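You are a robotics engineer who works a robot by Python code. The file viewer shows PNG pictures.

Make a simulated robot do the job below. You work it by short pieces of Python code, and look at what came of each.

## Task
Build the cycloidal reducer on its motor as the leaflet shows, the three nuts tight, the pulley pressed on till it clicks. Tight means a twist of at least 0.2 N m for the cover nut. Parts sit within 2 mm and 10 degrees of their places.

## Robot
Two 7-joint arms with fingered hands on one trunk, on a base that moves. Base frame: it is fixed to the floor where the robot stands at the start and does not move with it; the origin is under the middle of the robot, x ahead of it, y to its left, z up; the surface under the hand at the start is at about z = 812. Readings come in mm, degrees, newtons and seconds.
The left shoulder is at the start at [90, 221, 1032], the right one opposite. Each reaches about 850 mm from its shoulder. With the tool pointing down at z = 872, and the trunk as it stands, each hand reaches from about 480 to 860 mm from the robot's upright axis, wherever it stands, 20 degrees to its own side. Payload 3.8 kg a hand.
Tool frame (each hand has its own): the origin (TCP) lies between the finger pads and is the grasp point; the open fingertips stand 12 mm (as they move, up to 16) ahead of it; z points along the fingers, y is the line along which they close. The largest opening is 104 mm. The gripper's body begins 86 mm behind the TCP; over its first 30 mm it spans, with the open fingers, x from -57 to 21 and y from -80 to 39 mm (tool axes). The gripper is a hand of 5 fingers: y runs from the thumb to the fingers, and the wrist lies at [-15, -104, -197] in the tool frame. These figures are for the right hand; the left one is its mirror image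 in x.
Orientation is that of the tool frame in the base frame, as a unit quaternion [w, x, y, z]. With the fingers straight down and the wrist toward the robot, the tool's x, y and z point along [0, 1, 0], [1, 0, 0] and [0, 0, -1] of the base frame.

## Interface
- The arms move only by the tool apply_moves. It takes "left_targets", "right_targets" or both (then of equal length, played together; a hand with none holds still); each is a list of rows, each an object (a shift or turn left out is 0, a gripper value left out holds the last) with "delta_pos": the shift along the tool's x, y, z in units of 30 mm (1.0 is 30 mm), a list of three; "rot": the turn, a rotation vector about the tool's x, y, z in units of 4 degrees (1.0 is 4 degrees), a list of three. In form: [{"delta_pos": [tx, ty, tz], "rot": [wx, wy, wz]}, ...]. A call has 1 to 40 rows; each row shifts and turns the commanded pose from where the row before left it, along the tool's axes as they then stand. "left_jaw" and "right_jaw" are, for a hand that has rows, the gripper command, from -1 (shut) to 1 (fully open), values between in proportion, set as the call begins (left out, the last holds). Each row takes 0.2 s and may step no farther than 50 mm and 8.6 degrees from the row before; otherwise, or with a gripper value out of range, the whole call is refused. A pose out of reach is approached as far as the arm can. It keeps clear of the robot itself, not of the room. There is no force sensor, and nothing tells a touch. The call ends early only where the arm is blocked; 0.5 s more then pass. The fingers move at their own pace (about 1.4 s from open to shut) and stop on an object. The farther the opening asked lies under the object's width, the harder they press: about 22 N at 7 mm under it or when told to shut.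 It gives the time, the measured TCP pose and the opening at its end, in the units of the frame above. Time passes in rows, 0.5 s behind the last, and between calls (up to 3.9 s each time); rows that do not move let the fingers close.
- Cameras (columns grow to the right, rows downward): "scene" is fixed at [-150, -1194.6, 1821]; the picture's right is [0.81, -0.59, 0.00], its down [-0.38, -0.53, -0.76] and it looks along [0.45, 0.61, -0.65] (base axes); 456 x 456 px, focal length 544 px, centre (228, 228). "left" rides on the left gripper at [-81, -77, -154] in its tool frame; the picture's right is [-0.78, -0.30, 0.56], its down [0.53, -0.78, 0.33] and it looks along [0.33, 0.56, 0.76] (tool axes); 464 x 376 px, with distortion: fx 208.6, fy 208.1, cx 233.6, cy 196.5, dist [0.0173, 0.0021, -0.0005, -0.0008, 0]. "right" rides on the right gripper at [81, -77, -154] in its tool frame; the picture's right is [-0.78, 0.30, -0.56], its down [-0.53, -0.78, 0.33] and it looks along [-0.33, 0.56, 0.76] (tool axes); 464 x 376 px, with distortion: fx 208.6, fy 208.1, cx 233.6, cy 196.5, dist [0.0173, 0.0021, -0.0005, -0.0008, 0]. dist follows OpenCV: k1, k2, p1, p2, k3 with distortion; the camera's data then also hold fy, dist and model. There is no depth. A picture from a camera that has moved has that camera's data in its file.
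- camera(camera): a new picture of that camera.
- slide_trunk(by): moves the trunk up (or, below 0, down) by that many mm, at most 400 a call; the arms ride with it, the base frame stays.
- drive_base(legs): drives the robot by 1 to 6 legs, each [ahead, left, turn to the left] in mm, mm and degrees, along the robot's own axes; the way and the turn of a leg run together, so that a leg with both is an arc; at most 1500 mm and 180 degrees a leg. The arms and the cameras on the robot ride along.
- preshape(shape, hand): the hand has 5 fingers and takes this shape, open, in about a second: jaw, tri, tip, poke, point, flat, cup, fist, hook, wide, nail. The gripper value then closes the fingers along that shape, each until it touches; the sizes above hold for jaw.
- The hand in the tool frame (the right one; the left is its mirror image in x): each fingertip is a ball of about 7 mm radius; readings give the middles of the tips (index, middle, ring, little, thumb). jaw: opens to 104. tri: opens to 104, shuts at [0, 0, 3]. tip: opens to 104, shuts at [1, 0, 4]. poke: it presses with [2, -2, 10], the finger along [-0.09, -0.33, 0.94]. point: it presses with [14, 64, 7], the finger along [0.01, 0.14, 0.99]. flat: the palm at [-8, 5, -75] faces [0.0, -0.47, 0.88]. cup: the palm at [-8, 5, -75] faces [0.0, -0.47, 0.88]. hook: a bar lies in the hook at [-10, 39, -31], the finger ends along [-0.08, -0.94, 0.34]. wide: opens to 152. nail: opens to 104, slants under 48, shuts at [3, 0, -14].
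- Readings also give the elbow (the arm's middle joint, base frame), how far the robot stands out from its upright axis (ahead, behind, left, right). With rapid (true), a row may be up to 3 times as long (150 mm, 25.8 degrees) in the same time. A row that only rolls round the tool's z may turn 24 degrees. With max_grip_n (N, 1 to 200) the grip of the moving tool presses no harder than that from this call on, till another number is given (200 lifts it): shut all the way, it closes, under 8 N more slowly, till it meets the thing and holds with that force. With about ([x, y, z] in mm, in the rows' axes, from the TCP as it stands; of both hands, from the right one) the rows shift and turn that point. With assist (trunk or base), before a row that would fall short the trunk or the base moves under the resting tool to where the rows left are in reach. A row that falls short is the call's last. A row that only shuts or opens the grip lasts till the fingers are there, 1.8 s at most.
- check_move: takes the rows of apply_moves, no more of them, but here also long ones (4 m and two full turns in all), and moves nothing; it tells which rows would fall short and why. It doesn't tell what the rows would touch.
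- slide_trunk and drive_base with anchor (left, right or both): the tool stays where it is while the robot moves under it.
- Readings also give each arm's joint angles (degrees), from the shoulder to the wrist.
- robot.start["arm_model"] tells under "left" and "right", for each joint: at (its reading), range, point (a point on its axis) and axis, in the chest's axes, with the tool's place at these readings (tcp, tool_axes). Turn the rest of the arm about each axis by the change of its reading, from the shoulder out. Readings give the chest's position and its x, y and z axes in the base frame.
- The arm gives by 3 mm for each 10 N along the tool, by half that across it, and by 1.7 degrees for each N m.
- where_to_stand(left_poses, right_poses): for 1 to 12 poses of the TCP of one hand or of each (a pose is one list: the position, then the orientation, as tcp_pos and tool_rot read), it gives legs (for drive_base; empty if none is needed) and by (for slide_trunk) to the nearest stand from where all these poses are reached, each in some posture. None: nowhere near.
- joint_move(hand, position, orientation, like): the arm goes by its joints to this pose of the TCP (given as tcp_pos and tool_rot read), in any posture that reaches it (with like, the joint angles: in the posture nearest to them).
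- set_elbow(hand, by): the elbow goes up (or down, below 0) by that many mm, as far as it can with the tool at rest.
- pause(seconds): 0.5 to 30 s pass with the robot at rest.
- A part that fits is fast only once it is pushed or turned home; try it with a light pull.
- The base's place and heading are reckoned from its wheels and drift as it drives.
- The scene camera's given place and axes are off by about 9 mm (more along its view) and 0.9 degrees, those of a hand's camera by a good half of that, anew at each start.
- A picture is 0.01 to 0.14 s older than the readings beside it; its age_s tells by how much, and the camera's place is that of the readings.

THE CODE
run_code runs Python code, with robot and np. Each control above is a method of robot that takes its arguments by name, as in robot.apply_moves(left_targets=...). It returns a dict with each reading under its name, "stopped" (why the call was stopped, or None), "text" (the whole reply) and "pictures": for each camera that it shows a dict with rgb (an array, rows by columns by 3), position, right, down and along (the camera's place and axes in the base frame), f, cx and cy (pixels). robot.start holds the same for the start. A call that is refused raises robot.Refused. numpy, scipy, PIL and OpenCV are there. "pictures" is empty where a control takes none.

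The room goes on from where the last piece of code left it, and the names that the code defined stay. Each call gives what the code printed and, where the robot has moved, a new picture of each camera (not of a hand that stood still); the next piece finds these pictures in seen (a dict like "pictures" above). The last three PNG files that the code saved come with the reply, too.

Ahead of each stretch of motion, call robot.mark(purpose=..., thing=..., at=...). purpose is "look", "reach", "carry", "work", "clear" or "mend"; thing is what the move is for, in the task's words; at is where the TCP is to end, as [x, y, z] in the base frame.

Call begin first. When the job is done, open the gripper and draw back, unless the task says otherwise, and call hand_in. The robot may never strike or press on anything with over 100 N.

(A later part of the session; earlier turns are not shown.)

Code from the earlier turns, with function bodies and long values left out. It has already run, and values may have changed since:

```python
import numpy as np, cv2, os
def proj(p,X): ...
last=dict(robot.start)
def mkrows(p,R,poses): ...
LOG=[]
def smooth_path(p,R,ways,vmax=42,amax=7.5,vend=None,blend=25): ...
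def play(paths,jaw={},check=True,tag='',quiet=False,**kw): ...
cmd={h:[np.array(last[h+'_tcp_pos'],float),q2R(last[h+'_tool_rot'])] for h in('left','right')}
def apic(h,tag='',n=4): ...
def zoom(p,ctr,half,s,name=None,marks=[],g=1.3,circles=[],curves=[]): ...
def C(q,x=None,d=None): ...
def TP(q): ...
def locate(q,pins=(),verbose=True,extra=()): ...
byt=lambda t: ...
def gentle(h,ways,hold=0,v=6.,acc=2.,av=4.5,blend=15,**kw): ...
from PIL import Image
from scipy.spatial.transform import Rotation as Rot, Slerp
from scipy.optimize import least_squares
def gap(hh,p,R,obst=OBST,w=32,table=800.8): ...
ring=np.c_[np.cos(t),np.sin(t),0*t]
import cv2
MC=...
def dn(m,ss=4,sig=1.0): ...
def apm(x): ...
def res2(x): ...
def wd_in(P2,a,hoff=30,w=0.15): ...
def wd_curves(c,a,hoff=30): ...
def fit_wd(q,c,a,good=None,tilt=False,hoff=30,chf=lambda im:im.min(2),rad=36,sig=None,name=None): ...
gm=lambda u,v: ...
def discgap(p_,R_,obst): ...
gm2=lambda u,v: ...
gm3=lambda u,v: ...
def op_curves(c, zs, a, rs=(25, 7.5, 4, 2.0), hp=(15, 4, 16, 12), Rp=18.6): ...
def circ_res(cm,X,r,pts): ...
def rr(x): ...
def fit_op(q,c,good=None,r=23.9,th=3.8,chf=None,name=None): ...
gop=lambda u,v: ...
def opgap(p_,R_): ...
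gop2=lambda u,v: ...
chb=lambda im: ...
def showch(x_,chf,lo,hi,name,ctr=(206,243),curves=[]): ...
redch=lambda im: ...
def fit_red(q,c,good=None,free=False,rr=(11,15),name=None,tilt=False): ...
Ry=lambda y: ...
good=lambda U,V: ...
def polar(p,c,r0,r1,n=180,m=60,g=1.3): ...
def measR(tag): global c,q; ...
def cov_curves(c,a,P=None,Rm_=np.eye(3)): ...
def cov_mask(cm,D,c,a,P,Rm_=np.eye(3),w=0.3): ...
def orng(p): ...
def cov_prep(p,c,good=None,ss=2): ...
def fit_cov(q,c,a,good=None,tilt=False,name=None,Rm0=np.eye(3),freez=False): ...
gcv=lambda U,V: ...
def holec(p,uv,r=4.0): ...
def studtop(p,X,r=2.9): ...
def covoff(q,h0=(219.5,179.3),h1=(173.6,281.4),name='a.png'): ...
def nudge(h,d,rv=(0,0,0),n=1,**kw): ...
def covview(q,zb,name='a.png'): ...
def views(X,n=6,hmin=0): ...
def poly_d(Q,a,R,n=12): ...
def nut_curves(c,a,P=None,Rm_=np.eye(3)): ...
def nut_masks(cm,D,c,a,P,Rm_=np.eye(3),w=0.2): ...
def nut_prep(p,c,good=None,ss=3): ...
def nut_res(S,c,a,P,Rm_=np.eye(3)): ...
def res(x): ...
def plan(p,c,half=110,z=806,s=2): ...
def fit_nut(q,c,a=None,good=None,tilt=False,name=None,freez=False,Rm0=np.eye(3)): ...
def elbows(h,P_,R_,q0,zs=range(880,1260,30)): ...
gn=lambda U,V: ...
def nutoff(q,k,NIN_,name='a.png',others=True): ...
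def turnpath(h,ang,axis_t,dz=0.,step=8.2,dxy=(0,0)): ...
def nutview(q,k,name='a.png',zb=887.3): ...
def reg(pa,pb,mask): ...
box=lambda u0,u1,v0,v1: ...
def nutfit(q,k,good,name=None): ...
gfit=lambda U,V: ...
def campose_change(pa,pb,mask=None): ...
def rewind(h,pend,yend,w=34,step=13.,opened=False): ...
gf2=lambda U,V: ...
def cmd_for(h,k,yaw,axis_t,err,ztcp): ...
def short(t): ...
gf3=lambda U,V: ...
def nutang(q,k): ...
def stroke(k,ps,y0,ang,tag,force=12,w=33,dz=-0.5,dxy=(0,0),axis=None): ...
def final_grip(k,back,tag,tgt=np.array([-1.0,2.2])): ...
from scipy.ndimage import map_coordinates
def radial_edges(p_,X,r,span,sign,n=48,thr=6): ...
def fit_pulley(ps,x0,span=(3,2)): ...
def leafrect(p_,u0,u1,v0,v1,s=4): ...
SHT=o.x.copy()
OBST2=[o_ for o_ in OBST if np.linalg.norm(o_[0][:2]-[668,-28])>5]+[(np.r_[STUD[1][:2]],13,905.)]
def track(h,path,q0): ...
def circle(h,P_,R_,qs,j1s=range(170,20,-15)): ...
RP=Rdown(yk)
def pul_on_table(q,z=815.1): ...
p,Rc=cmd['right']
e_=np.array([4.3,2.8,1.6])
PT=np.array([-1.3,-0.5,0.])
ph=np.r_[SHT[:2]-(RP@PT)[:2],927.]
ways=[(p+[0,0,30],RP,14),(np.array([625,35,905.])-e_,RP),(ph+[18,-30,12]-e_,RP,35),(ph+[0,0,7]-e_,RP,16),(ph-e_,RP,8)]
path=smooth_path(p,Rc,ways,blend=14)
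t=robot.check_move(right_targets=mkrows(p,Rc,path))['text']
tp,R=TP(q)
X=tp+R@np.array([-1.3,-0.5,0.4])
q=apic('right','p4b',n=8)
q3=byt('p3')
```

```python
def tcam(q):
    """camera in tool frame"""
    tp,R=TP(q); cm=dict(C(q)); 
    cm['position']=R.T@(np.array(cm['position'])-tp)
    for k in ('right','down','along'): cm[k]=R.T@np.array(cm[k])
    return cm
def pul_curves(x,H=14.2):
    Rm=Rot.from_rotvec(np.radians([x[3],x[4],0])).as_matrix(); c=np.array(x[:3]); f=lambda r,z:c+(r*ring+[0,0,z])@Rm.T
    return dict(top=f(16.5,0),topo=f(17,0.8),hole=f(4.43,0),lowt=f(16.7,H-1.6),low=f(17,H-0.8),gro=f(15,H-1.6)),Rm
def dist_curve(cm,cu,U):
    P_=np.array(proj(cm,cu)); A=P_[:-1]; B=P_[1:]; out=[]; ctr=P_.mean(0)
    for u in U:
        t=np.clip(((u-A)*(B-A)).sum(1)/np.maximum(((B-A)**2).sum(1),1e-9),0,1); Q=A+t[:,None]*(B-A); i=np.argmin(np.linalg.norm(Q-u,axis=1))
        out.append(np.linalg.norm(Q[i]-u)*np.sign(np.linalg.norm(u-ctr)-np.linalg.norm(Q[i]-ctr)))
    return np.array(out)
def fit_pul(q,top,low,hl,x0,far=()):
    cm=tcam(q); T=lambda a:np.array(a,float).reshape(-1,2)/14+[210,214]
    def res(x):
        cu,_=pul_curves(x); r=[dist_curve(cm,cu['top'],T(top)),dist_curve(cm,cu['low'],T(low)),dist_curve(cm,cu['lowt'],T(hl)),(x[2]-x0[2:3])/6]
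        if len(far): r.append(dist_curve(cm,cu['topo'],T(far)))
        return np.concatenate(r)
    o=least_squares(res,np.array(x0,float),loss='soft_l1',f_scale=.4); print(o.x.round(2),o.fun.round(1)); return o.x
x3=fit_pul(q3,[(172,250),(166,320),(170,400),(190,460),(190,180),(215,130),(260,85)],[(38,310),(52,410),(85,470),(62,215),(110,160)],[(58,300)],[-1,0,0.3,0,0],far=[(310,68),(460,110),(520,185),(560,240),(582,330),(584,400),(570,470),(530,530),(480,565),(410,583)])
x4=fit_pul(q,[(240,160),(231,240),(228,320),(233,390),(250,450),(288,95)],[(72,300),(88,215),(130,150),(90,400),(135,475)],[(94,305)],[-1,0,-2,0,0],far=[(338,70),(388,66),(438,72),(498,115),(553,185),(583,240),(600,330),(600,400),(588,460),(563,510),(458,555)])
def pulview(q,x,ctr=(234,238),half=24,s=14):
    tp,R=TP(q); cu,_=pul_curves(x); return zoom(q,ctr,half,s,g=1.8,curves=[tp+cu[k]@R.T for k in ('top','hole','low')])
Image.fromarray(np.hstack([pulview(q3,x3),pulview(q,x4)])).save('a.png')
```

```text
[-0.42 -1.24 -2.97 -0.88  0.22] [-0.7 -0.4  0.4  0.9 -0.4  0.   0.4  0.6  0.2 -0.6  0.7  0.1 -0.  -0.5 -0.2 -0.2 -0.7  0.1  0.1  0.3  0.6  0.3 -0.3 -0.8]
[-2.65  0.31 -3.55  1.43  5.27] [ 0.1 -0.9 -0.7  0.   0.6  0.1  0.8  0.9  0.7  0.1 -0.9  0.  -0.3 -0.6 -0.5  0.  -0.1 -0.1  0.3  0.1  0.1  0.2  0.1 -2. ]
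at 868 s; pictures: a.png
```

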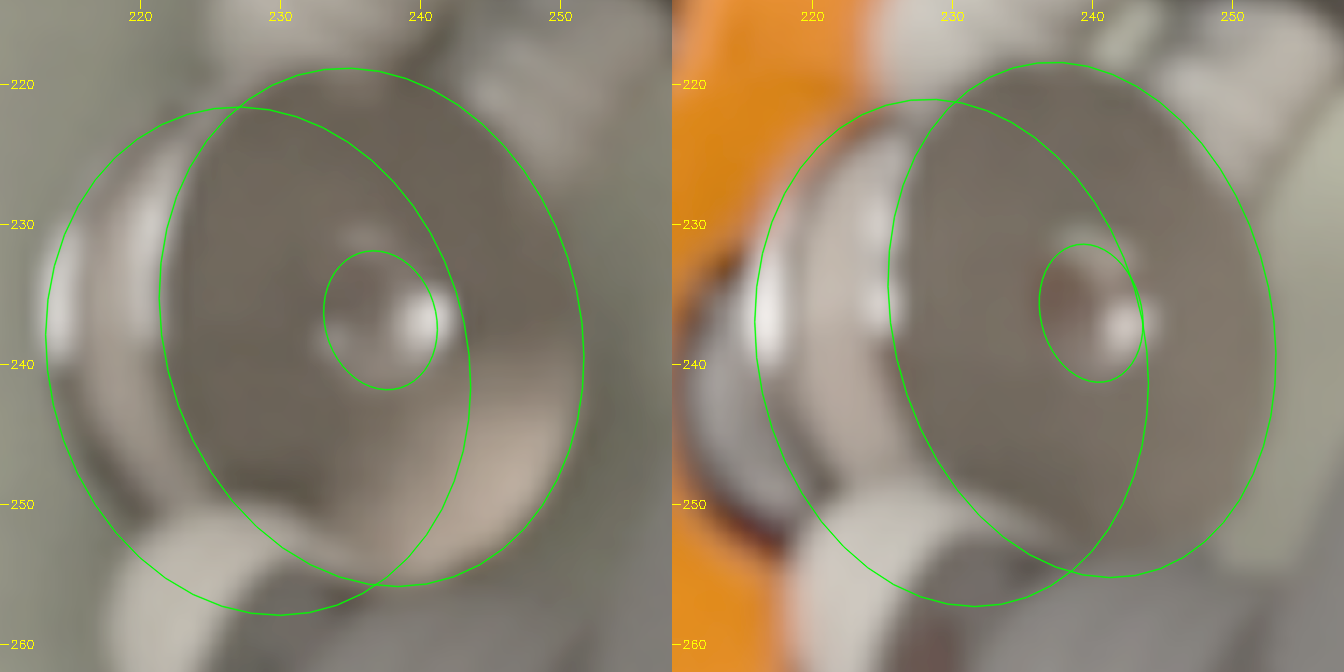

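```python
def edge_pts(q,cu,idx,span=2.2,thr=2.5,sign=0,ch=None):
    cm=tcam(q); P_=np.array(proj(cm,cu)); im=q['rgb'].astype(np.float32); g=im.mean(2) if ch is None else im@np.array(ch,np.float32); out=[]; ctr=P_.mean(0)
    for i in idx:
        t=P_[(i+1)%(len(P_)-1)]-P_[(i-1)%(len(P_)-1)]; t/=np.linalg.norm(t); n=np.array([t[1],-t[0]]); n*=np.sign(n@(P_[i]-ctr))
        s=np.linspace(-span,span,45); v=np.mean([map_coordinates(g,(P_[i]+s[:,None]*n+k*t).T[::-1],order=3,mode='nearest') for k in (-.7,0,.7)],0)
        dv=np.gradient(v,s); dv=np.abs(dv) if sign==0 else dv*sign; j=np.argmax(dv)
        if 1<j<43 and dv[j]>thr: out.append((i,P_[i]+s[j]*n,np.gradient(v,s)[j],s[j]))
    return out
print(len(ring))
q2=byt('p2'); ims=[]
for qq,x in ((q2,[-0.5,1.0,1.5,0,0]),(q3,[-1.5,-0.5,0.3,0,0]),(q,x4)):
    cu,_=pul_curves(x); E=edge_pts(qq,cu['top'],range(len(ring)-1))
    im=zoom(qq,(234,238),24,9,g=1.3)
    for i,u,gd,s in E:
        cv2.circle(im,tuple(np.round((u-[210,214])*9).astype(int)),2,(255,0,0) if gd>0 else (0,255,255),-1)
        if i%5==0: cv2.putText(im,str(i),tuple(np.round((u-[210,214])*9+3).astype(int)),0,0.4,(255,255,0),1)
    ims.append(im)
Image.fromarray(np.hstack(ims)).save('a.png')
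```

```text
48
at 868 s; pictures: a.png
```

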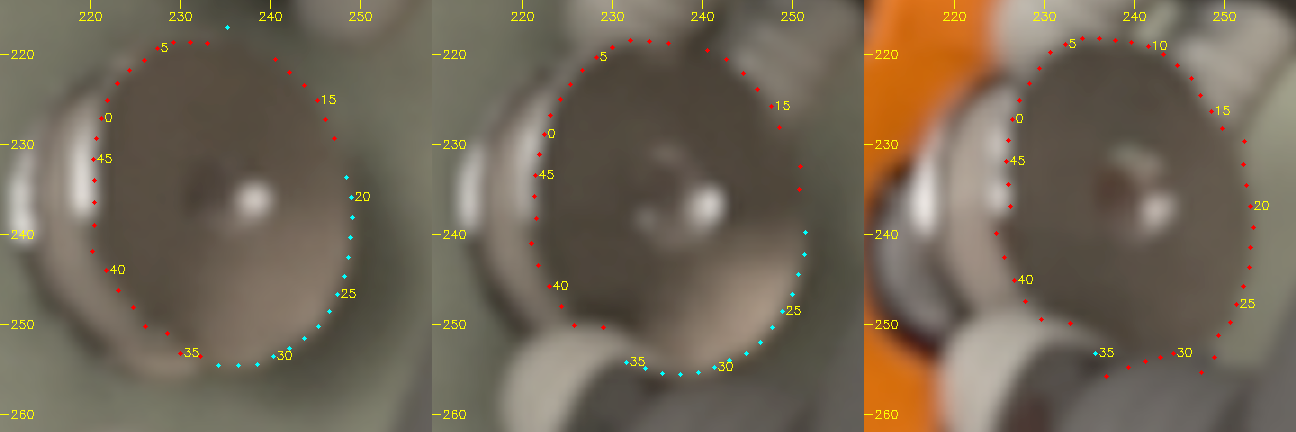

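```python
def getE(qq,x,idx,key='top',**kw):
    cu,_=pul_curves(x); return edge_pts(qq,cu[key],idx,**kw)
def fitE(qq,E,x0,free,off=None,prior=None):
    cm=tcam(qq); x0=np.array(x0,float)
    def full(y): x=x0.copy(); x[free]=y; return x
    def res(y):
        x=full(y); cu,_=pul_curves(x); r=[]
        for key,e in E.items():
            d=dist_curve(cm,cu[key],np.array([a[1] for a in e]))
            if off: d=d-np.array([off(key,a[0]) for a in e])
            r.append(d)
        return np.concatenate(r)
    o=least_squares(res,x0[free],loss='soft_l1',f_scale=.25); J=o.jac; cov=np.linalg.pinv(J.T@J)*0.25**2
    return full(o.x),o.fun,np.sqrt(np.diag(cov)),o.cost
I2=[i for i in range(47) if i not in (9,10,11,18)]
E2={'top':getE(q2,[-0.5,1,1.5,0,0],I2)}
x2,r2,s2,_=fitE(q2,E2,[-0.5,1,1.7,0,0],[0,1]); print(x2.round(2)); OFF2={a[0]:r for a,r in zip(E2['top'],r2)}; print({k:round(v,1) for k,v in OFF2.items()})
print(fitE(q2,E2,x2,[0,1,2,3,4])[0].round(2))
ks=np.array(sorted(OFF2)); vs=np.array([OFF2[k] for k in ks]); offs=lambda key,i:np.interp(i,ks,vs)
E3={'top':getE(q3,[-1.5,-.5,.3,0,0],list(range(0,6))+list(range(12,35))+list(range(39,47)))}
for fr in ([0,1],[0,1,2],[0,1,2,3,4]):
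    a=fitE(q3,E3,[-1.5,-.5,.4,0,0],fr,offs); print('p3',a[0].round(2),a[2].round(2),round(a[3],2))
E4={'top':getE(q,x4,list(range(0,16))+list(range(18,27))+list(range(39,47)))}
for z_ in (0,-2,-4,-6,-8):
    a=fitE(q,E4,[-1.5,-.5,z_,0,0],[0,1,3,4],offs); print('p4',a[0].round(2),a[2].round(2),round(a[3],2))
a=fitE(q,E4,[-1.5,-.5,-4,0,0],[0,1,2,3,4],offs); print('p4',a[0].round(2),a[2].round(2),round(a[3],2),a[1].round(1)); x4b=a[0]
Image.fromarray(np.hstack([pulview(q2,x2),pulview(q,x4b)])).save('a.png')
```

```text
[-0.67  0.85  1.7   0.    0.  ]
{0: np.float64(-0.3), 1: np.float64(-0.1), 2: np.float64(-0.0), 3: np.float64(0.0), 4: np.float64(-0.2), 5: np.float64(0.3), 6: np.float64(0.2), 7: np.float64(-0.1), 8: np.float64(-0.3), 12: np.float64(0.4), 13: np.float64(0.2), 14: np.float64(0.4), 15: np.float64(0.4), 16: np.float64(-0.0), 17: np.float64(-0.2), 19: np.float64(-0.3), 20: np.float64(-0.1), 21: np.float64(-0.2), 22: np.float64(-0.4), 23: np.float64(-0.3), 24: np.float64(-0.2), 25: np.float64(-0.2), 26: np.float64(-0.1), 27: np.float64(-0.0), 28: np.float64(-0.2), 29: np.float64(-0.2), 30: np.float64(-0.1), 31: np.float64(0.2), 32: np.float64(0.2), 33: np.float64(0.3), 34: np.float64(-0.1), 35: np.float64(0.5), 36: np.float64(-0.6), 37: np.float64(0.3), 38: np.float64(-0.2), 39: np.float64(0.0), 40: np.float64(0.2), 41: np.float64(0.8), 42: np.float64(-0.3), 43: np.float64(-0.7), 44: np.float64(-0.8), 45: np.float64(-0.6), 46: np.float64(-0.5)}
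[-0.13  0.31  0.52 -1.02  2.73]
p3 [-1.93  0.31  0.4   0.    0.  ] [0.11 0.13] 2.82
p3 [ 0.38 -1.43 -3.8   0.    0.  ] [0.42 0.33 0.66] 1.58
p3 [-1.81  0.23  0.09 -4.   -2.72] [0.57 0.45 1.   0.91 0.92] 0.62
p4 [-4.41  2.3   0.    0.76  1.87] [0.09 0.19 1.1  0.59] 2.13
p4 [-3.33  1.13 -2.    0.95  2.98] [0.09 0.16 0.96 0.53] 1.82
p4 [-2.23 -0.04 -4.    1.16  4.12] [0.08 0.15 0.88 0.49] 1.56
p4 [-1.14 -1.19 -6.    1.45  5.13] [0.08 0.13 0.82 0.45] 1.39
p4 [-0.06 -2.39 -8.    1.67  6.16] [0.08 0.12 0.78 0.45] 1.29
p4 [  1.39  -4.01 -10.69   2.18   7.43] [1.27 1.42 2.37 0.91 1.14] 1.25 [-0.  -0.1 -0.2 -0.   0.6  0.1  0.1  0.1  0.1  0.1  0.1 -0.2 -0.4 -0.2 -0.9 -0.8  0.5  0.4  0.1  0.4  0.2  0.2 -0.1 -0.4 -0.3  0.3  0.2 -0.1  1.1 -0.3 -0.2 -0.1  0. ]
at 868 s; pictures: a.png
```

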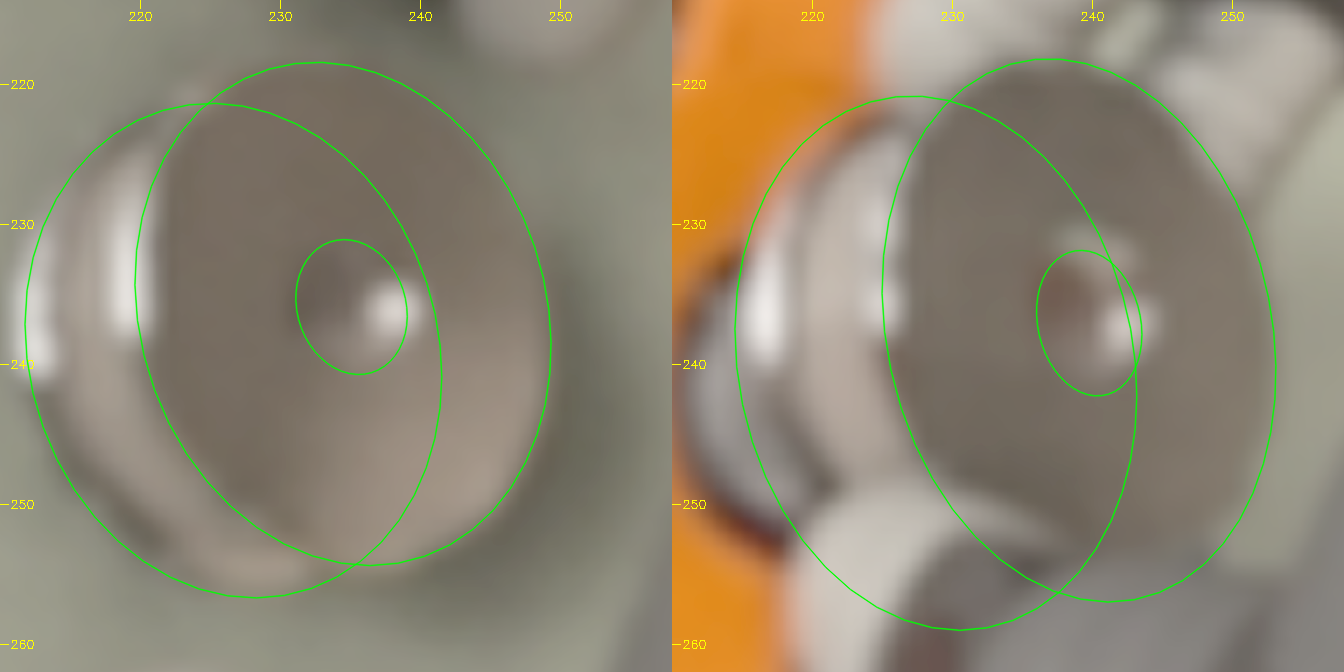

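```python
xp=np.array([-2.0,-0.3,-4.4,1.3,4.6]); _,Rm=pul_curves(xp); bb=xp[:3]+Rm@np.array([0,0,14.2]); print(bb)
tp,R=TP(q); p,Rc=cmd['right']; off=tp-p
Rn=Rc@Rm.T; tgt=SHT+[0,0,3.5]-Rn@bb
print(tgt,tgt-tp)
gentle('right',[(tgt-off,Rn)],v=4,acc=2,av=2.5)
q=apic('right','p5',n=8); locate(q); tp,R=TP(q); print(tp,'bottom-shaft',tp+R@bb-SHT,'axis',R@Rm[:,2],q['tips'][[0,1,4]].tolist(),q['w'])
E5={'top':getE(q,xp,list(range(0,16))+list(range(18,27))+list(range(39,47)))}
a=fitE(q,E5,xp,[0,1,3,4],offs); print('p5',a[0].round(2),a[2].round(2),round(a[3],2))
Image.fromarray(np.hstack([pulview(q,xp,(228,238),30,11),zoom(q,(228,238),30,11,g=1.5,curves=[np.r_[MC,897]+25*ring,np.r_[MC,897]+11.5*ring,SHT+4*ring])])).save('a.png')
```

```text
[-0.86127303 -0.62181414  9.75060905]
[517.8652574  212.97256044 919.74042572] [-0.08465748  0.72678093 -6.82297315]
rows 3
right tcp [518.9 212.9 920.4] err [5.4 2.4 1.8] roterr [-0.28 -0.22  0.06] w 21.0 elbow [546.0, -60.0, 1198.4] q [-27 146  51 109 -84 100 -52]
locate [-0.22 -0.5   0.13  0.09 -0.02  0.  ] rim pts 90 med 0.18 pins []
[518.4014     212.36526672 920.67853506] bottom-shaft [ 0.56938906 -0.63491417  4.44053825] axis [ 0.00324301 -0.00278007 -0.99999088] [[9.4, 16.8, 3.5], [-8.4, 17.7, 4.4], [0.2, -20.1, 2.8]] 21.0
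p5 [-2.13 -0.18 -4.4   1.71  4.66] [0.08 0.13 0.88 0.5 ] 1.48
at 869 s; pictures: scene, right, a.png
```

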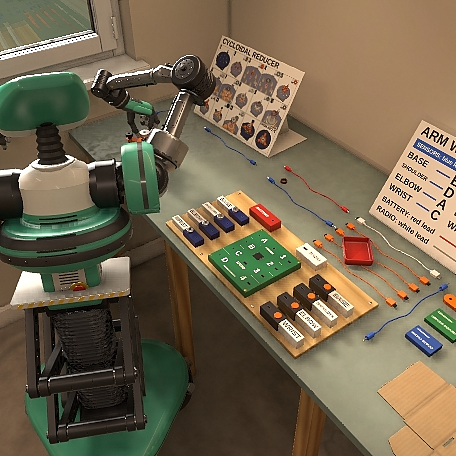

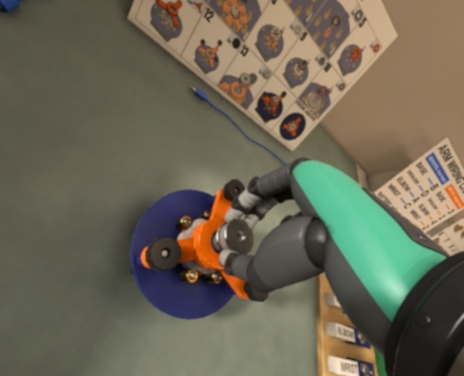

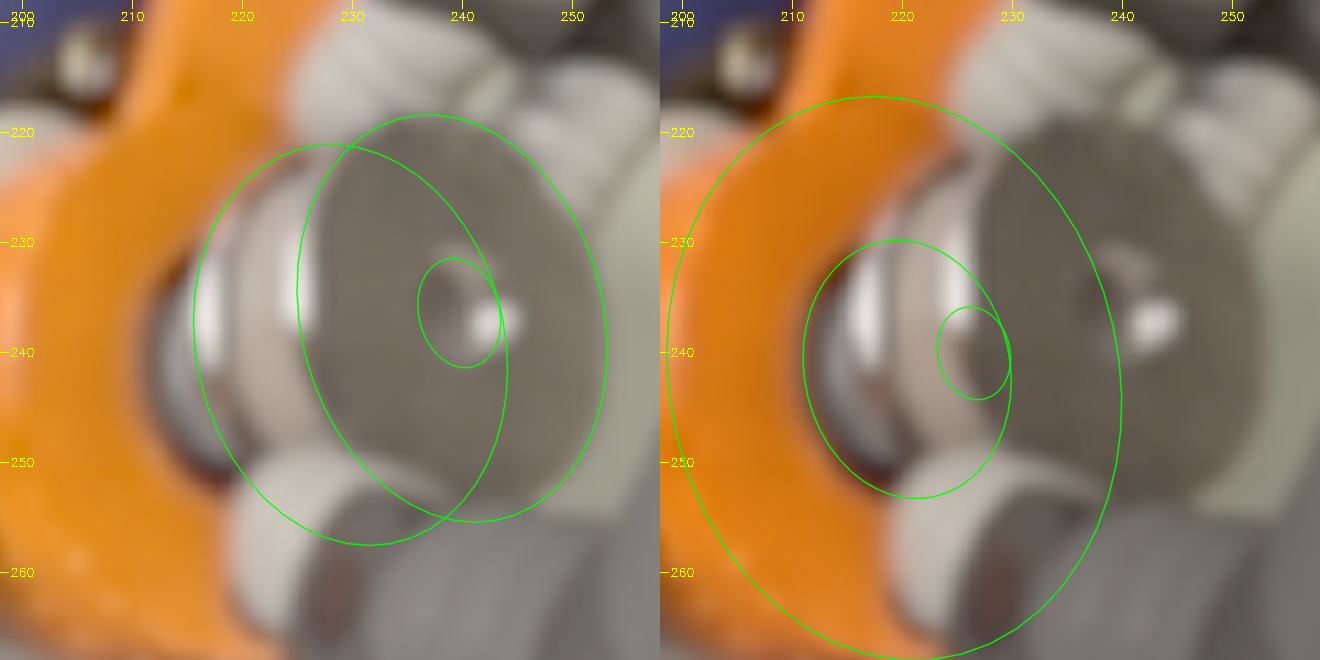

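```python
def pstate(tag,x0=None,show=True):
    q=apic('right',tag,n=6); locate(q,verbose=False); tp,R=TP(q); x0=xp if x0 is None else x0
    E={'top':getE(q,x0,list(range(0,16))+list(range(18,27))+list(range(39,47)))}
    a=fitE(q,E,x0,[0,1,3,4],offs); _,Rm_=pul_curves(a[0]); b_=a[0][:3]+Rm_@np.array([0,0,14.2])
    print(tag,'tcp',tp.round(2),'in hand',a[0].round(2),round(a[3],2),'bottom-shaft',(tp+R@b_-SHT).round(2),'tilt',np.degrees((R@Rm_[:,2])[:2]).round(1),q['tips'][[0,1,4]].tolist(),q['w'])
    if show: Image.fromarray(np.hstack([pulview(q,x0,(228,238),30,11),zoom(q,(228,238),30,11,g=1.5,curves=[np.r_[MC,897]+25*ring,np.r_[MC,897]+11.5*ring,SHT+4*ring])])).save('a.png')
    return q,a[0]
p,Rc=cmd['right']; dxy=np.array([-0.57,0.63,0])
play({'right':[(p+dxy+[0,0,-z_],Rc) for z_ in (1.5,3,4.3,5.6,7.0)]},check=False)
q,xn=pstate('p6')
```

```text
right tcp [518.1 214.5 914.3] err [5.1 3.3 2.7] roterr [-0.12 -0.23  0.06] w 18.9 elbow [544.0, -52.8, 1198.4] q [-28 146  51 109 -84  99 -51]
p6 tcp [517.44 214.32 914.27] in hand [-2.28 -1.01 -4.4   2.15  4.15] 1.26 bottom-shaft [-1.36  1.08 -1.97] tilt [-0.7 -0.4] [[8.9, 16.1, 3.9], [-9.5, 16.3, 4.0], [0.2, -20.1, 2.8]] 18.9
at 871 s; pictures: scene, right, a.png
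```

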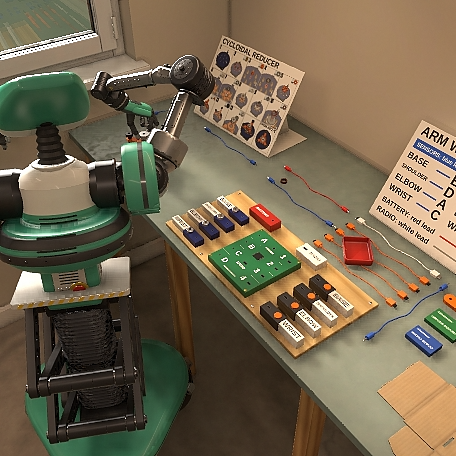

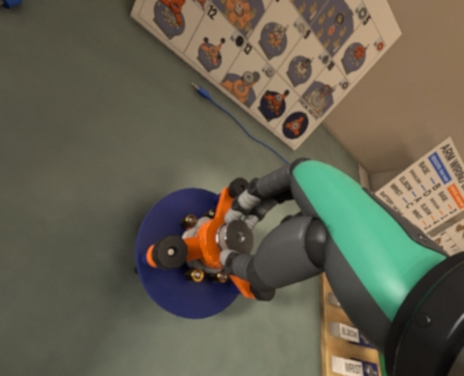

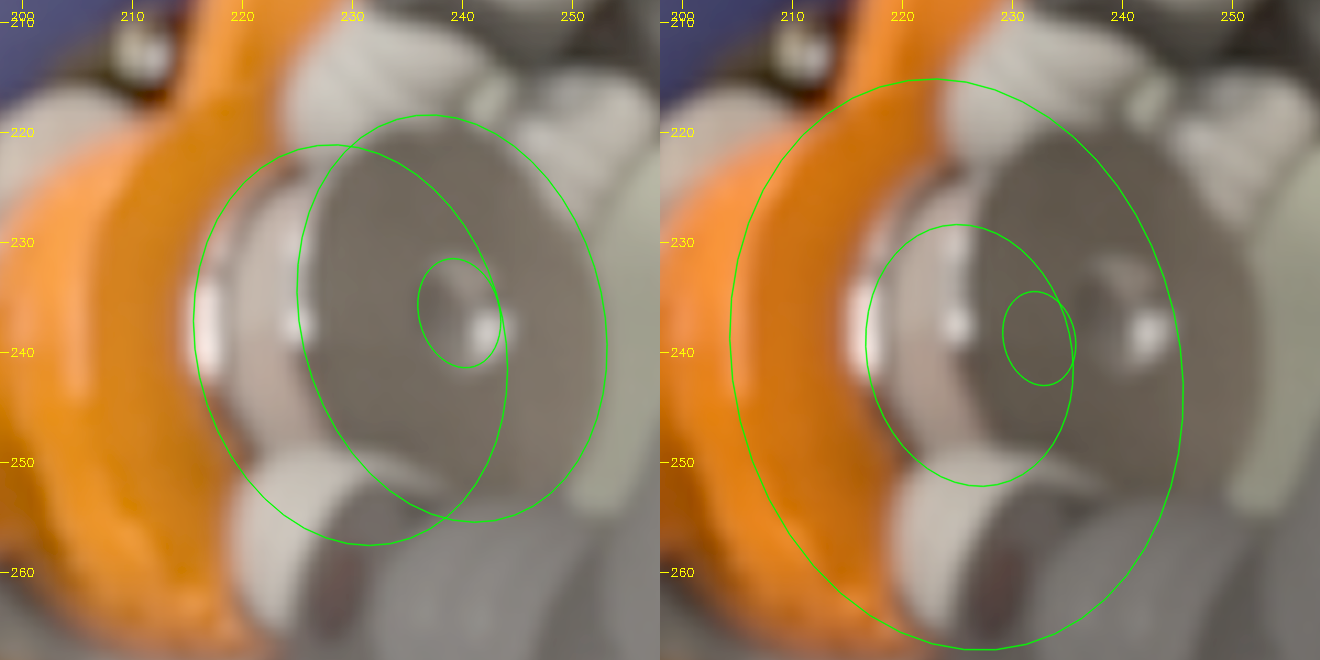

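```python
p,Rc=cmd['right']; dxy=np.array([0.6,-1.0,0])
play({'right':[(p+dxy+[0,0,-z_],Rc) for z_ in (0.4,1.5,2.5)]},check=False)
q,xn=pstate('p7')
```

```text
right tcp [518.4 214.4 911.7] err [4.8 4.2 2.6] roterr [-0.12 -0.23  0.06] w 18.9 elbow [546.1, -55.7, 1197.9] q [-28 146  51 109 -84  99 -51]
p7 tcp [517.82 213.49 912.15] in hand [-2.12 -1.33 -4.4   1.54  4.21] 1.99 bottom-shaft [-1.12  0.46 -4.11] tilt [-0.1 -0.4] [[8.9, 16.1, 3.9], [-8.8, 15.3, 3.5], [0.2, -20.1, 2.8]] 18.9
at 872 s; pictures: scene, a.png
```

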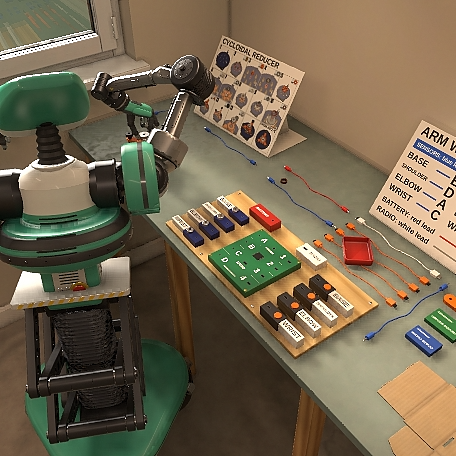

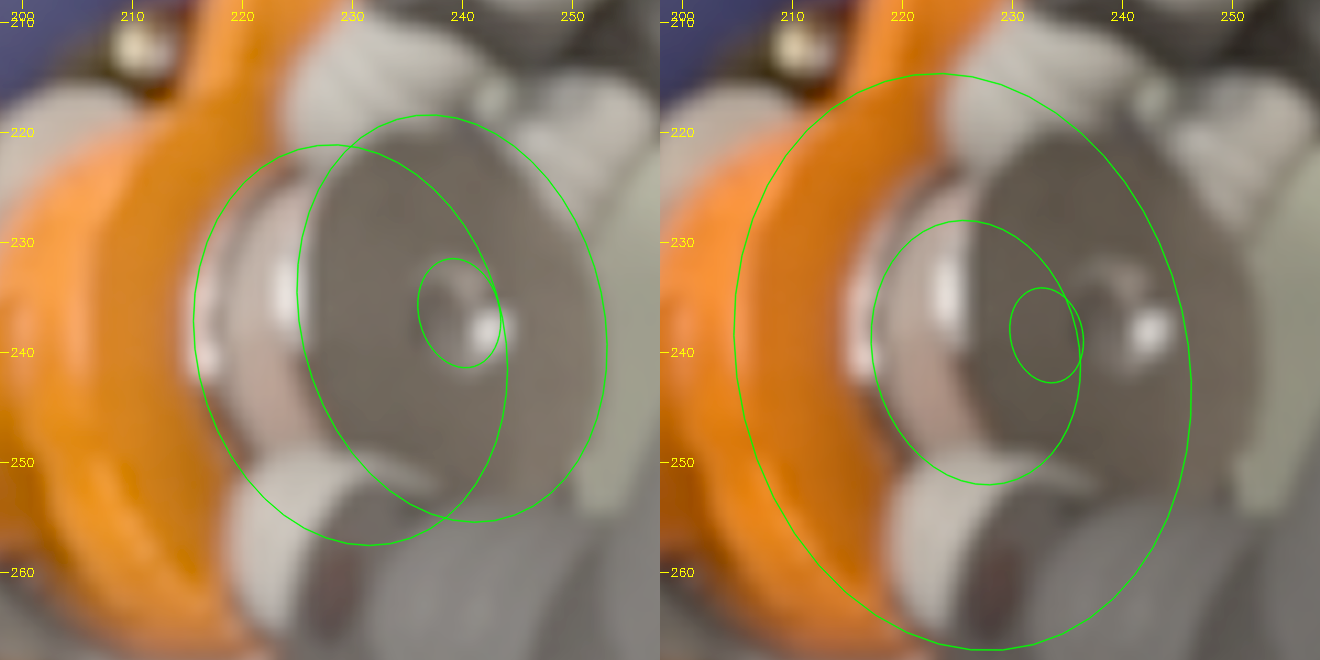

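```python
p,Rc=cmd['right']
play({'right':[(p+[0,0,-1.3],Rc)]},check=False)
robot.mark(purpose='work',thing='pulley',at=[517.5,211.5,922.])
play({'right':[tuple(cmd['right'])]},jaw={'right':42},check=False,max_grip_n=200)
q=apic('right','p8',n=6); locate(q)
def seatview(q,zt,name='a.png',c_=None):
    c_=SHT[:2] if c_ is None else c_; X=np.r_[c_,zt]
    Image.fromarray(np.hstack([zoom(q,X-[0,0,7],30,11,g=1.5,curves=[X+16.5*ring,X+4.43*ring,X-[0,0,13.4]+17*ring,np.r_[MC,897]+25*ring]),zoom(q,X-[0,0,7],30,11,g=1.5)])).save(name)
seatview(q,911.2); print(TP(q)[0])
```

```text
right tcp [518.  213.9 909.7] err [4.4 3.7 1.9] roterr [-0.12 -0.23  0.06] w 18.4 elbow [552.4, -55.7, 1191.0] q [-30 145  52 109 -86 100 -51]
right tcp [518.2 214.  910.2] err [4.6 3.8 2.4] roterr [-0.12 -0.23  0.06] w 40.5 elbow [552.4, -55.7, 1191.0] q [-30 145  52 109 -86 100 -51]
locate [ 0.35 -1.27  0.7   0.13 -0.03  0.  ] rim pts 92 med 0.21 pins []
[517.61001324 213.24550511 910.98871288]
at 874 s; pictures: scene, right, a.png
```

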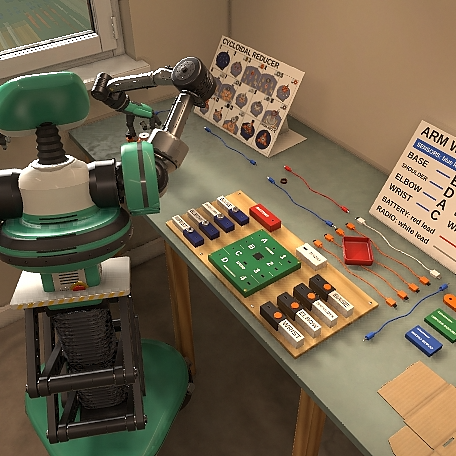

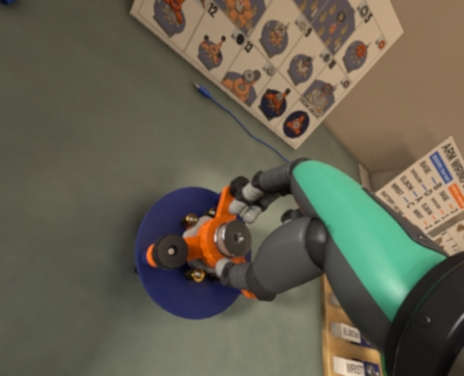

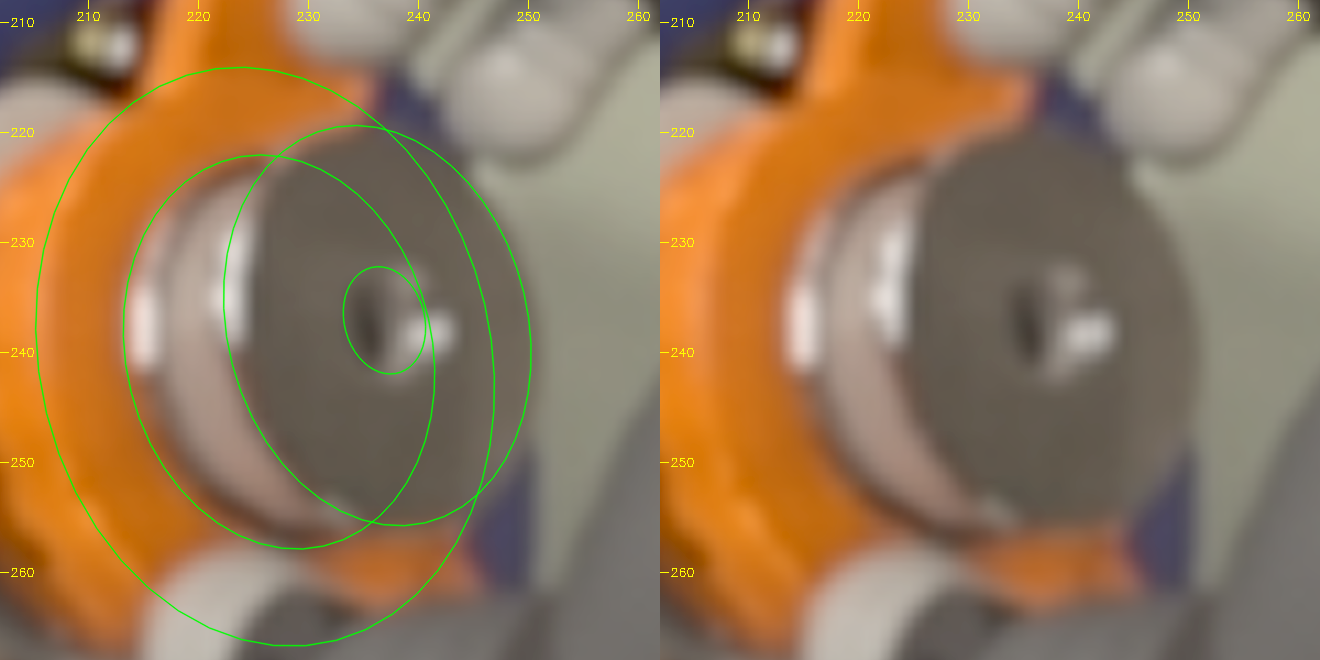

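```python
def pul_height(q,z0=912.,c_=None,idx=None,verbose=True):
    cm=C(q); c_=SHT[:2] if c_ is None else c_; tp,R=TP(q)
    toolc=lambda X,r:((X+r*ring*[1,1,1])@np.eye(3)-tp)@R
    x=np.r_[c_,z0]
    for it in range(2):
        E=edge_pts(q,toolc(x,16.5),range(47) if idx is None else idx); U=np.array([e[1] for e in E])
        f=lambda x:dist_curve(cm,x+16.5*ring,U)
        o=least_squares(lambda z:f(np.r_[c_,z]),[x[2]],loss='soft_l1',f_scale=.3); x=np.r_[c_,o.x]
    o2=least_squares(lambda y:f(np.r_[y,x[2]]),x[:2],loss='soft_l1',f_scale=.3)
    if verbose: print('top z (on the axis)',x[2].round(2),'n',len(U),'med',np.median(np.abs(o.fun)).round(2),'free xy at that z',o2.x.round(2))
    return x[2]
z8=pul_height(q); seatview(q,z8)
# hub top for reference
def hub_height(q):
    cm=C(q); tp,R=TP(q); x=np.r_[MC,897.]
    E=edge_pts(q,(x+11.5*ring-tp)@R,range(47),ch=(1,0,-1),sign=1); U=np.array([e[1] for e in E]); return U
obs=[]
for t in ('n3_g4','n3_f8','n3_f5','n3_s5o','n2_49','n2_45','n1_7d','n3_s4'):
    obs.append((C(byt(t)),hub_height(byt(t))))
o=least_squares(lambda x:np.concatenate([dist_curve(cm,x[:3]+x[3]*ring,U) for cm,U in obs]),np.r_[MC,897,11.3],loss='soft_l1',f_scale=.3); print('hub hole',o.x.round(2))
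```

```text
top z (on the axis) 912.61 n 44 med 0.61 free xy at that z [516.7 211.1]
hub hole [517.29 211.23 895.66  11.77]
at 874 s; pictures: a.png
```

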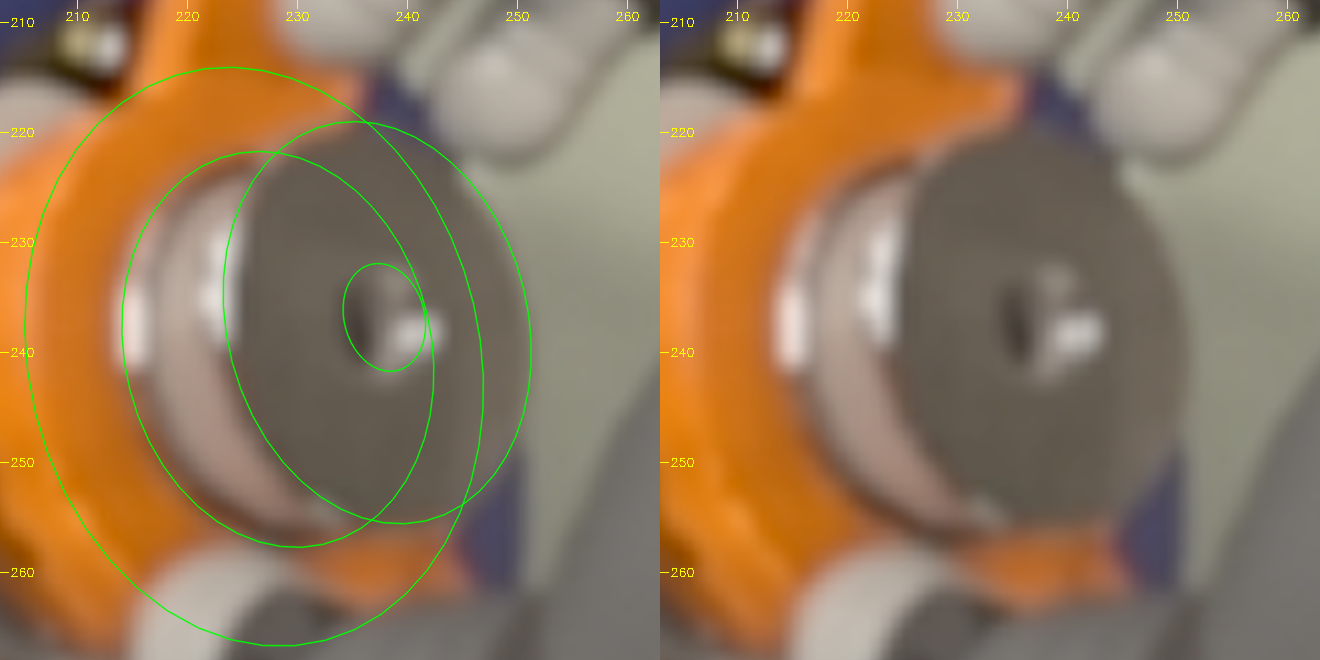

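```python
robot.mark(purpose='work',thing='pulley',at=[517.1,211.3,923.])
tp,R=TP(q); p,Rc=cmd['right']; off=tp-p; print(off)
ph=np.array([517.1,211.3,929.])
play({'right':[(p+[0,0,5],Rc),(p*.3+(ph-off)*.7+[0,0,0],Rot.from_rotvec(.5*Rot.from_matrix(RP@Rc.T).as_rotvec()).as_matrix()@Rc),(ph-off,RP)]},check=False)
play({'right':[tuple(cmd['right'])]},jaw={'right':0},check=False)
q=apic('right','p9',n=6); locate(q); print(TP(q)[0],q['tips'][[0,1,4]].tolist(),q['w']); seatview(q,z8)
```

```text
[4.04928883 3.06754548 3.21168603]
right tcp [517.5 210.8 928.5] err [4.4 2.6 2.7] roterr [-0.16  0.01  0.13] w 40.6 elbow [555.1, -76.3, 1194.2] q [-26 142  53 112 -86  99 -49]
right tcp [517.6 210.5 928.4] err [4.5 2.3 2.6] roterr [-0.16  0.01 -0.03] w 0.1 elbow [555.1, -76.3, 1194.2] q [-26 142  53 112 -86  99 -49]
locate [ 0.37 -0.79  0.9   0.06 -0.05 -0.  ] rim pts 101 med 0.23 pins []
[517.37147094 210.73600015 929.05516058] [[9.7, 2.6, 4.3], [-9.2, 1.9, 2.7], [0.2, -3.9, 2.3]] 0.1
at 877 s; pictures: scene, right, a.png
```

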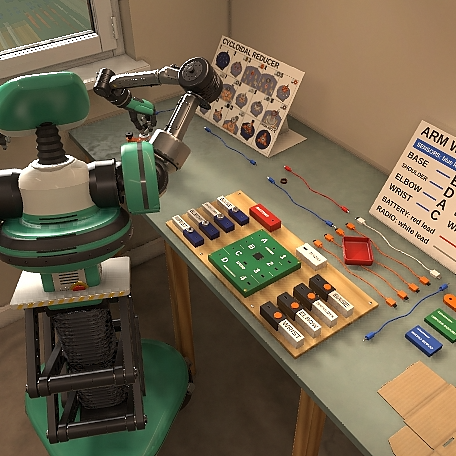

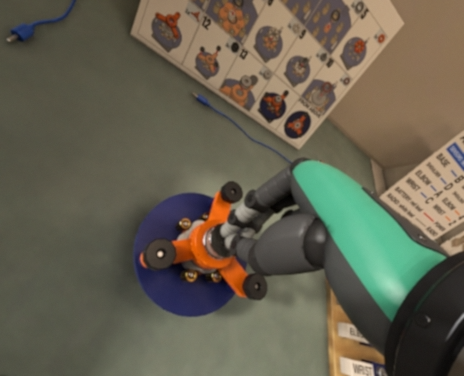

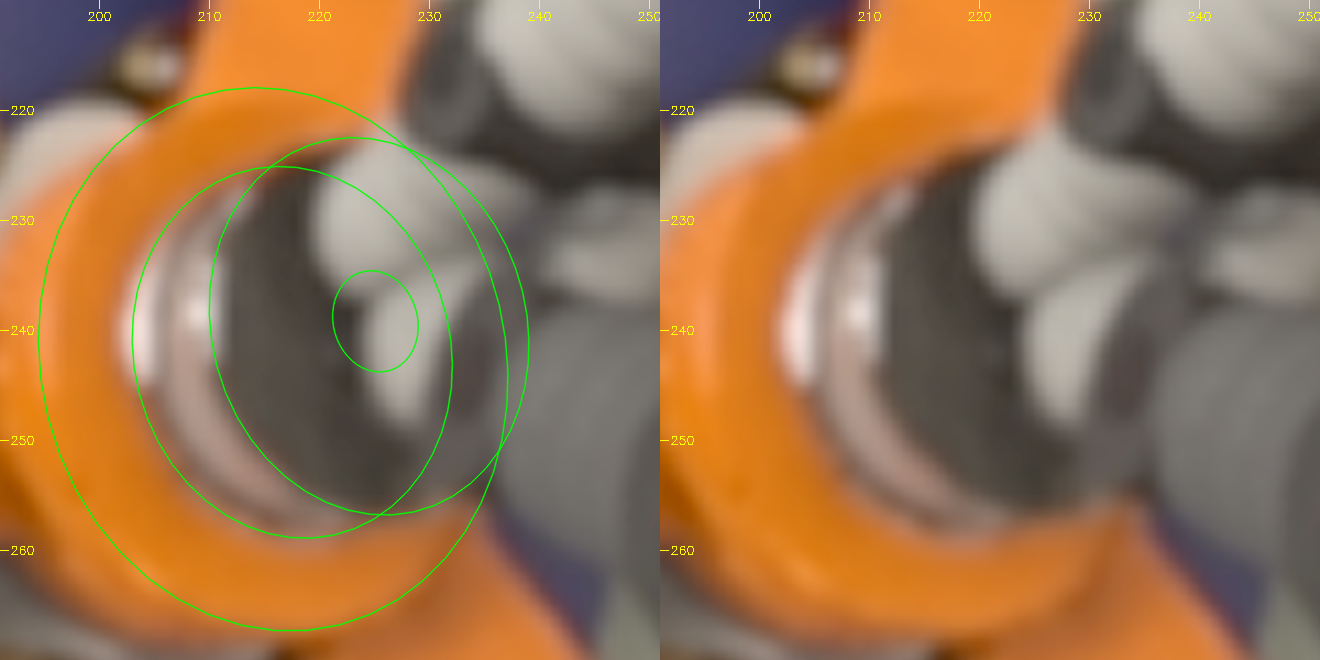

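```python
p,Rc=cmd['right']; e0=TP(q)[0]-p
play({'right':[(p+[0,0.4,-z_],Rc) for z_ in (3,5.5,7.5,9.3,11)]},check=False)
q=apic('right','p10',n=6); locate(q); print(TP(q)[0],'lag',(TP(q)[0]-cmd['right'][0]-e0).round(1),q['tips'][[0,1,4]].tolist(),q['w']); seatview(q,z8)
def near_height(q,z0=912.):
    """height from the two flanges' near sides (R-B edge against the hub), relative measure"""
    cm=C(q); tp,R=TP(q); x=np.r_[SHT[:2],z0-13.4]; d=cm['position']-x; a0=np.arctan2(d[1],d[0])
    out=[]; g=q['rgb'].astype(np.float32)@np.array([0,0,1.],np.float32)
    for da in np.radians(np.arange(-40,41,10)):
        u=np.r_[np.cos(a0+da),np.sin(a0+da),0]; zs=np.linspace(892,920,141); uv=np.array(proj(cm,np.c_[np.tile(SHT[:2],(141,1)),zs]+17*u))
        out.append(map_coordinates(g,uv.T[::-1],order=3))
    return zs,np.mean(out,0)
import matplotlib
```

```text
right tcp [517.9 210.4 922.2] err [4.8 1.8 7.4] roterr [ 0.21 -0.42 -0.11] w 0.1 elbow [559.4, -74.0, 1197.7] q [-27 142  53 113 -87  98 -48]
locate [ 0.03 -0.78  0.58  0.08 -0.05  0.  ] rim pts 104 med 0.19 pins []
[517.74021093 209.88298192 922.75719486] lag [ 0.4 -1.3  4.7] [[5.7, 4.1, 4.1], [-10.3, 0.3, 2.0], [-0.5, -1.2, 1.3]] 0.1
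Traceback (most recent call last):
  File "code484", line 12, in <module>
    import matplotlib
ModuleNotFoundError: No module named 'matplotlib'
at 879 s; pictures: scene, right, a.png
```

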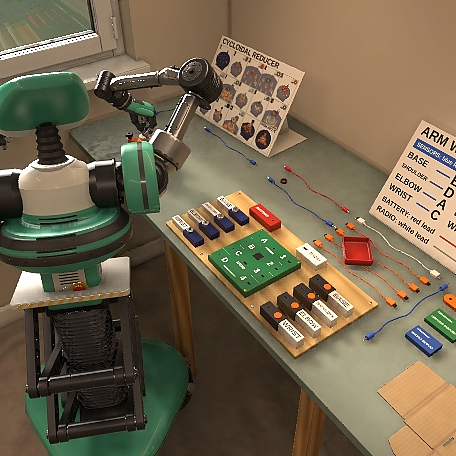

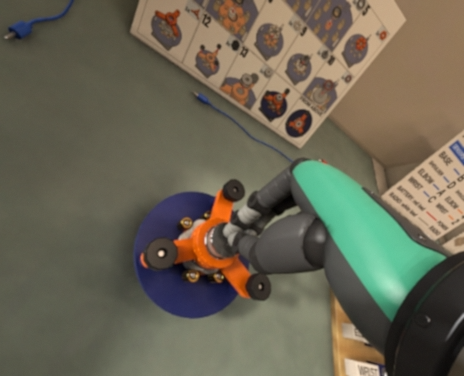

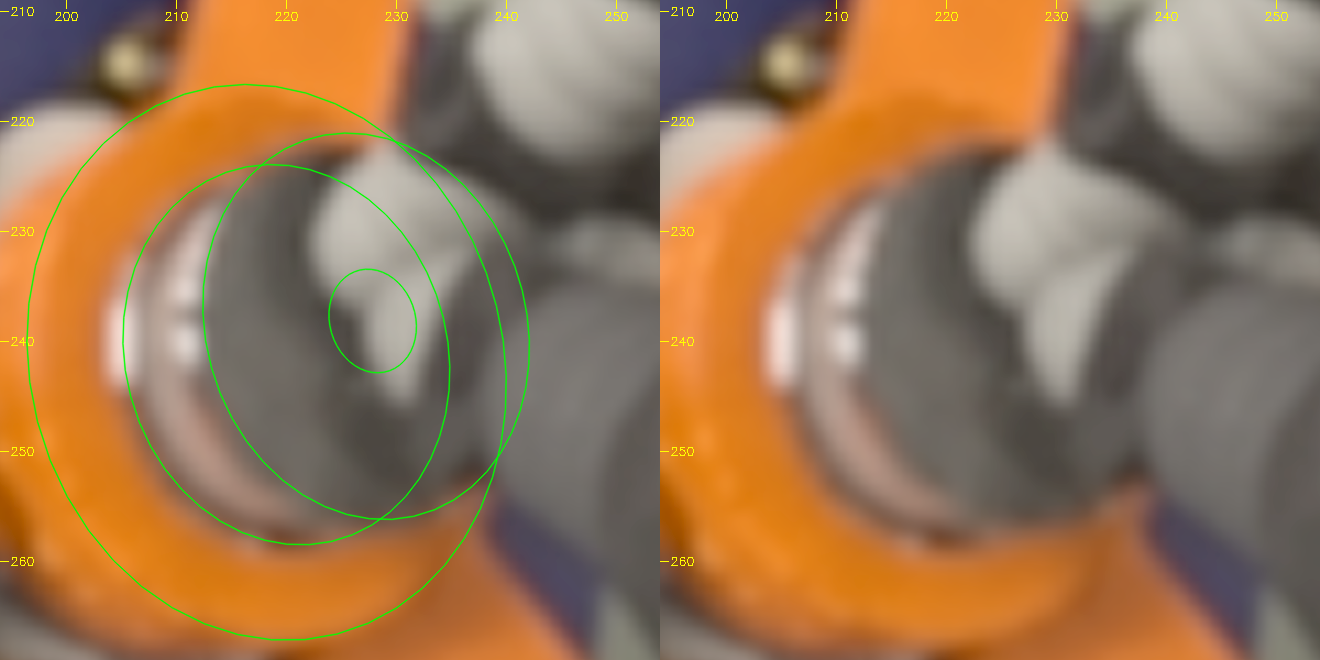

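```python
def flange_z(q):
    zs,v=near_height(q); i1=np.argmax(np.where((zs>894)&(zs<903),v,0)); i2=np.argmax(np.where((zs>905)&(zs<916),v,0)); dv=np.gradient(v,zs)
    e1=zs[np.argmax(np.where(zs<zs[i1],dv,0))]; e2=zs[np.argmin(np.where(zs>zs[i2],dv,0))]
    return round(e1,1),round(zs[i1],1),round(zs[i2],1),round(e2,1)
for t in ('p8','p9','p10'): print(t,flange_z(byt(t)))
```

```text
p8 (np.float64(898.6), np.float64(901.2), np.float64(907.8), np.float64(914.4))
p9 (np.float64(897.8), np.float64(901.2), np.float64(909.6), np.float64(914.4))
p10 (np.float64(896.0), np.float64(899.6), np.float64(909.0), np.float64(912.6))
at 879 s; pictures: none, as the robot has not moved
```

```python
p,Rc=cmd['right']
play({'right':[(p+[0,0.5,-z_],Rc) for z_ in (2,4)]},check=False)
q=apic('right','p11',n=6); locate(q); print(TP(q)[0],'lag',(TP(q)[0]-cmd['right'][0]-e0).round(1),q['tips'][[0,1,4]].tolist(),q['w']); seatview(q,910.8); print(flange_z(q))
```

```text
right tcp [518.  210.7 922. ] err [ 4.9  1.6 11.2] roterr [ 0.44 -0.68 -0.19] w 0.1 elbow [555.1, -74.3, 1196.3] q [-27 142  52 113 -87  98 -48]
locate [ 0.41 -1.04  0.19  0.07 -0.05 -0.  ] rim pts 105 med 0.19 pins []
[517.72066522 210.0684504  922.68309409] lag [ 0.3 -1.6  8.6] [[4.8, 2.4, 3.6], [-10.3, 0.3, 2.0], [-0.5, -1.2, 1.3]] 0.1
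(np.float64(895.6), np.float64(899.2), np.float64(909.6), np.float64(912.4))
at 879 s; pictures: scene, a.png
```

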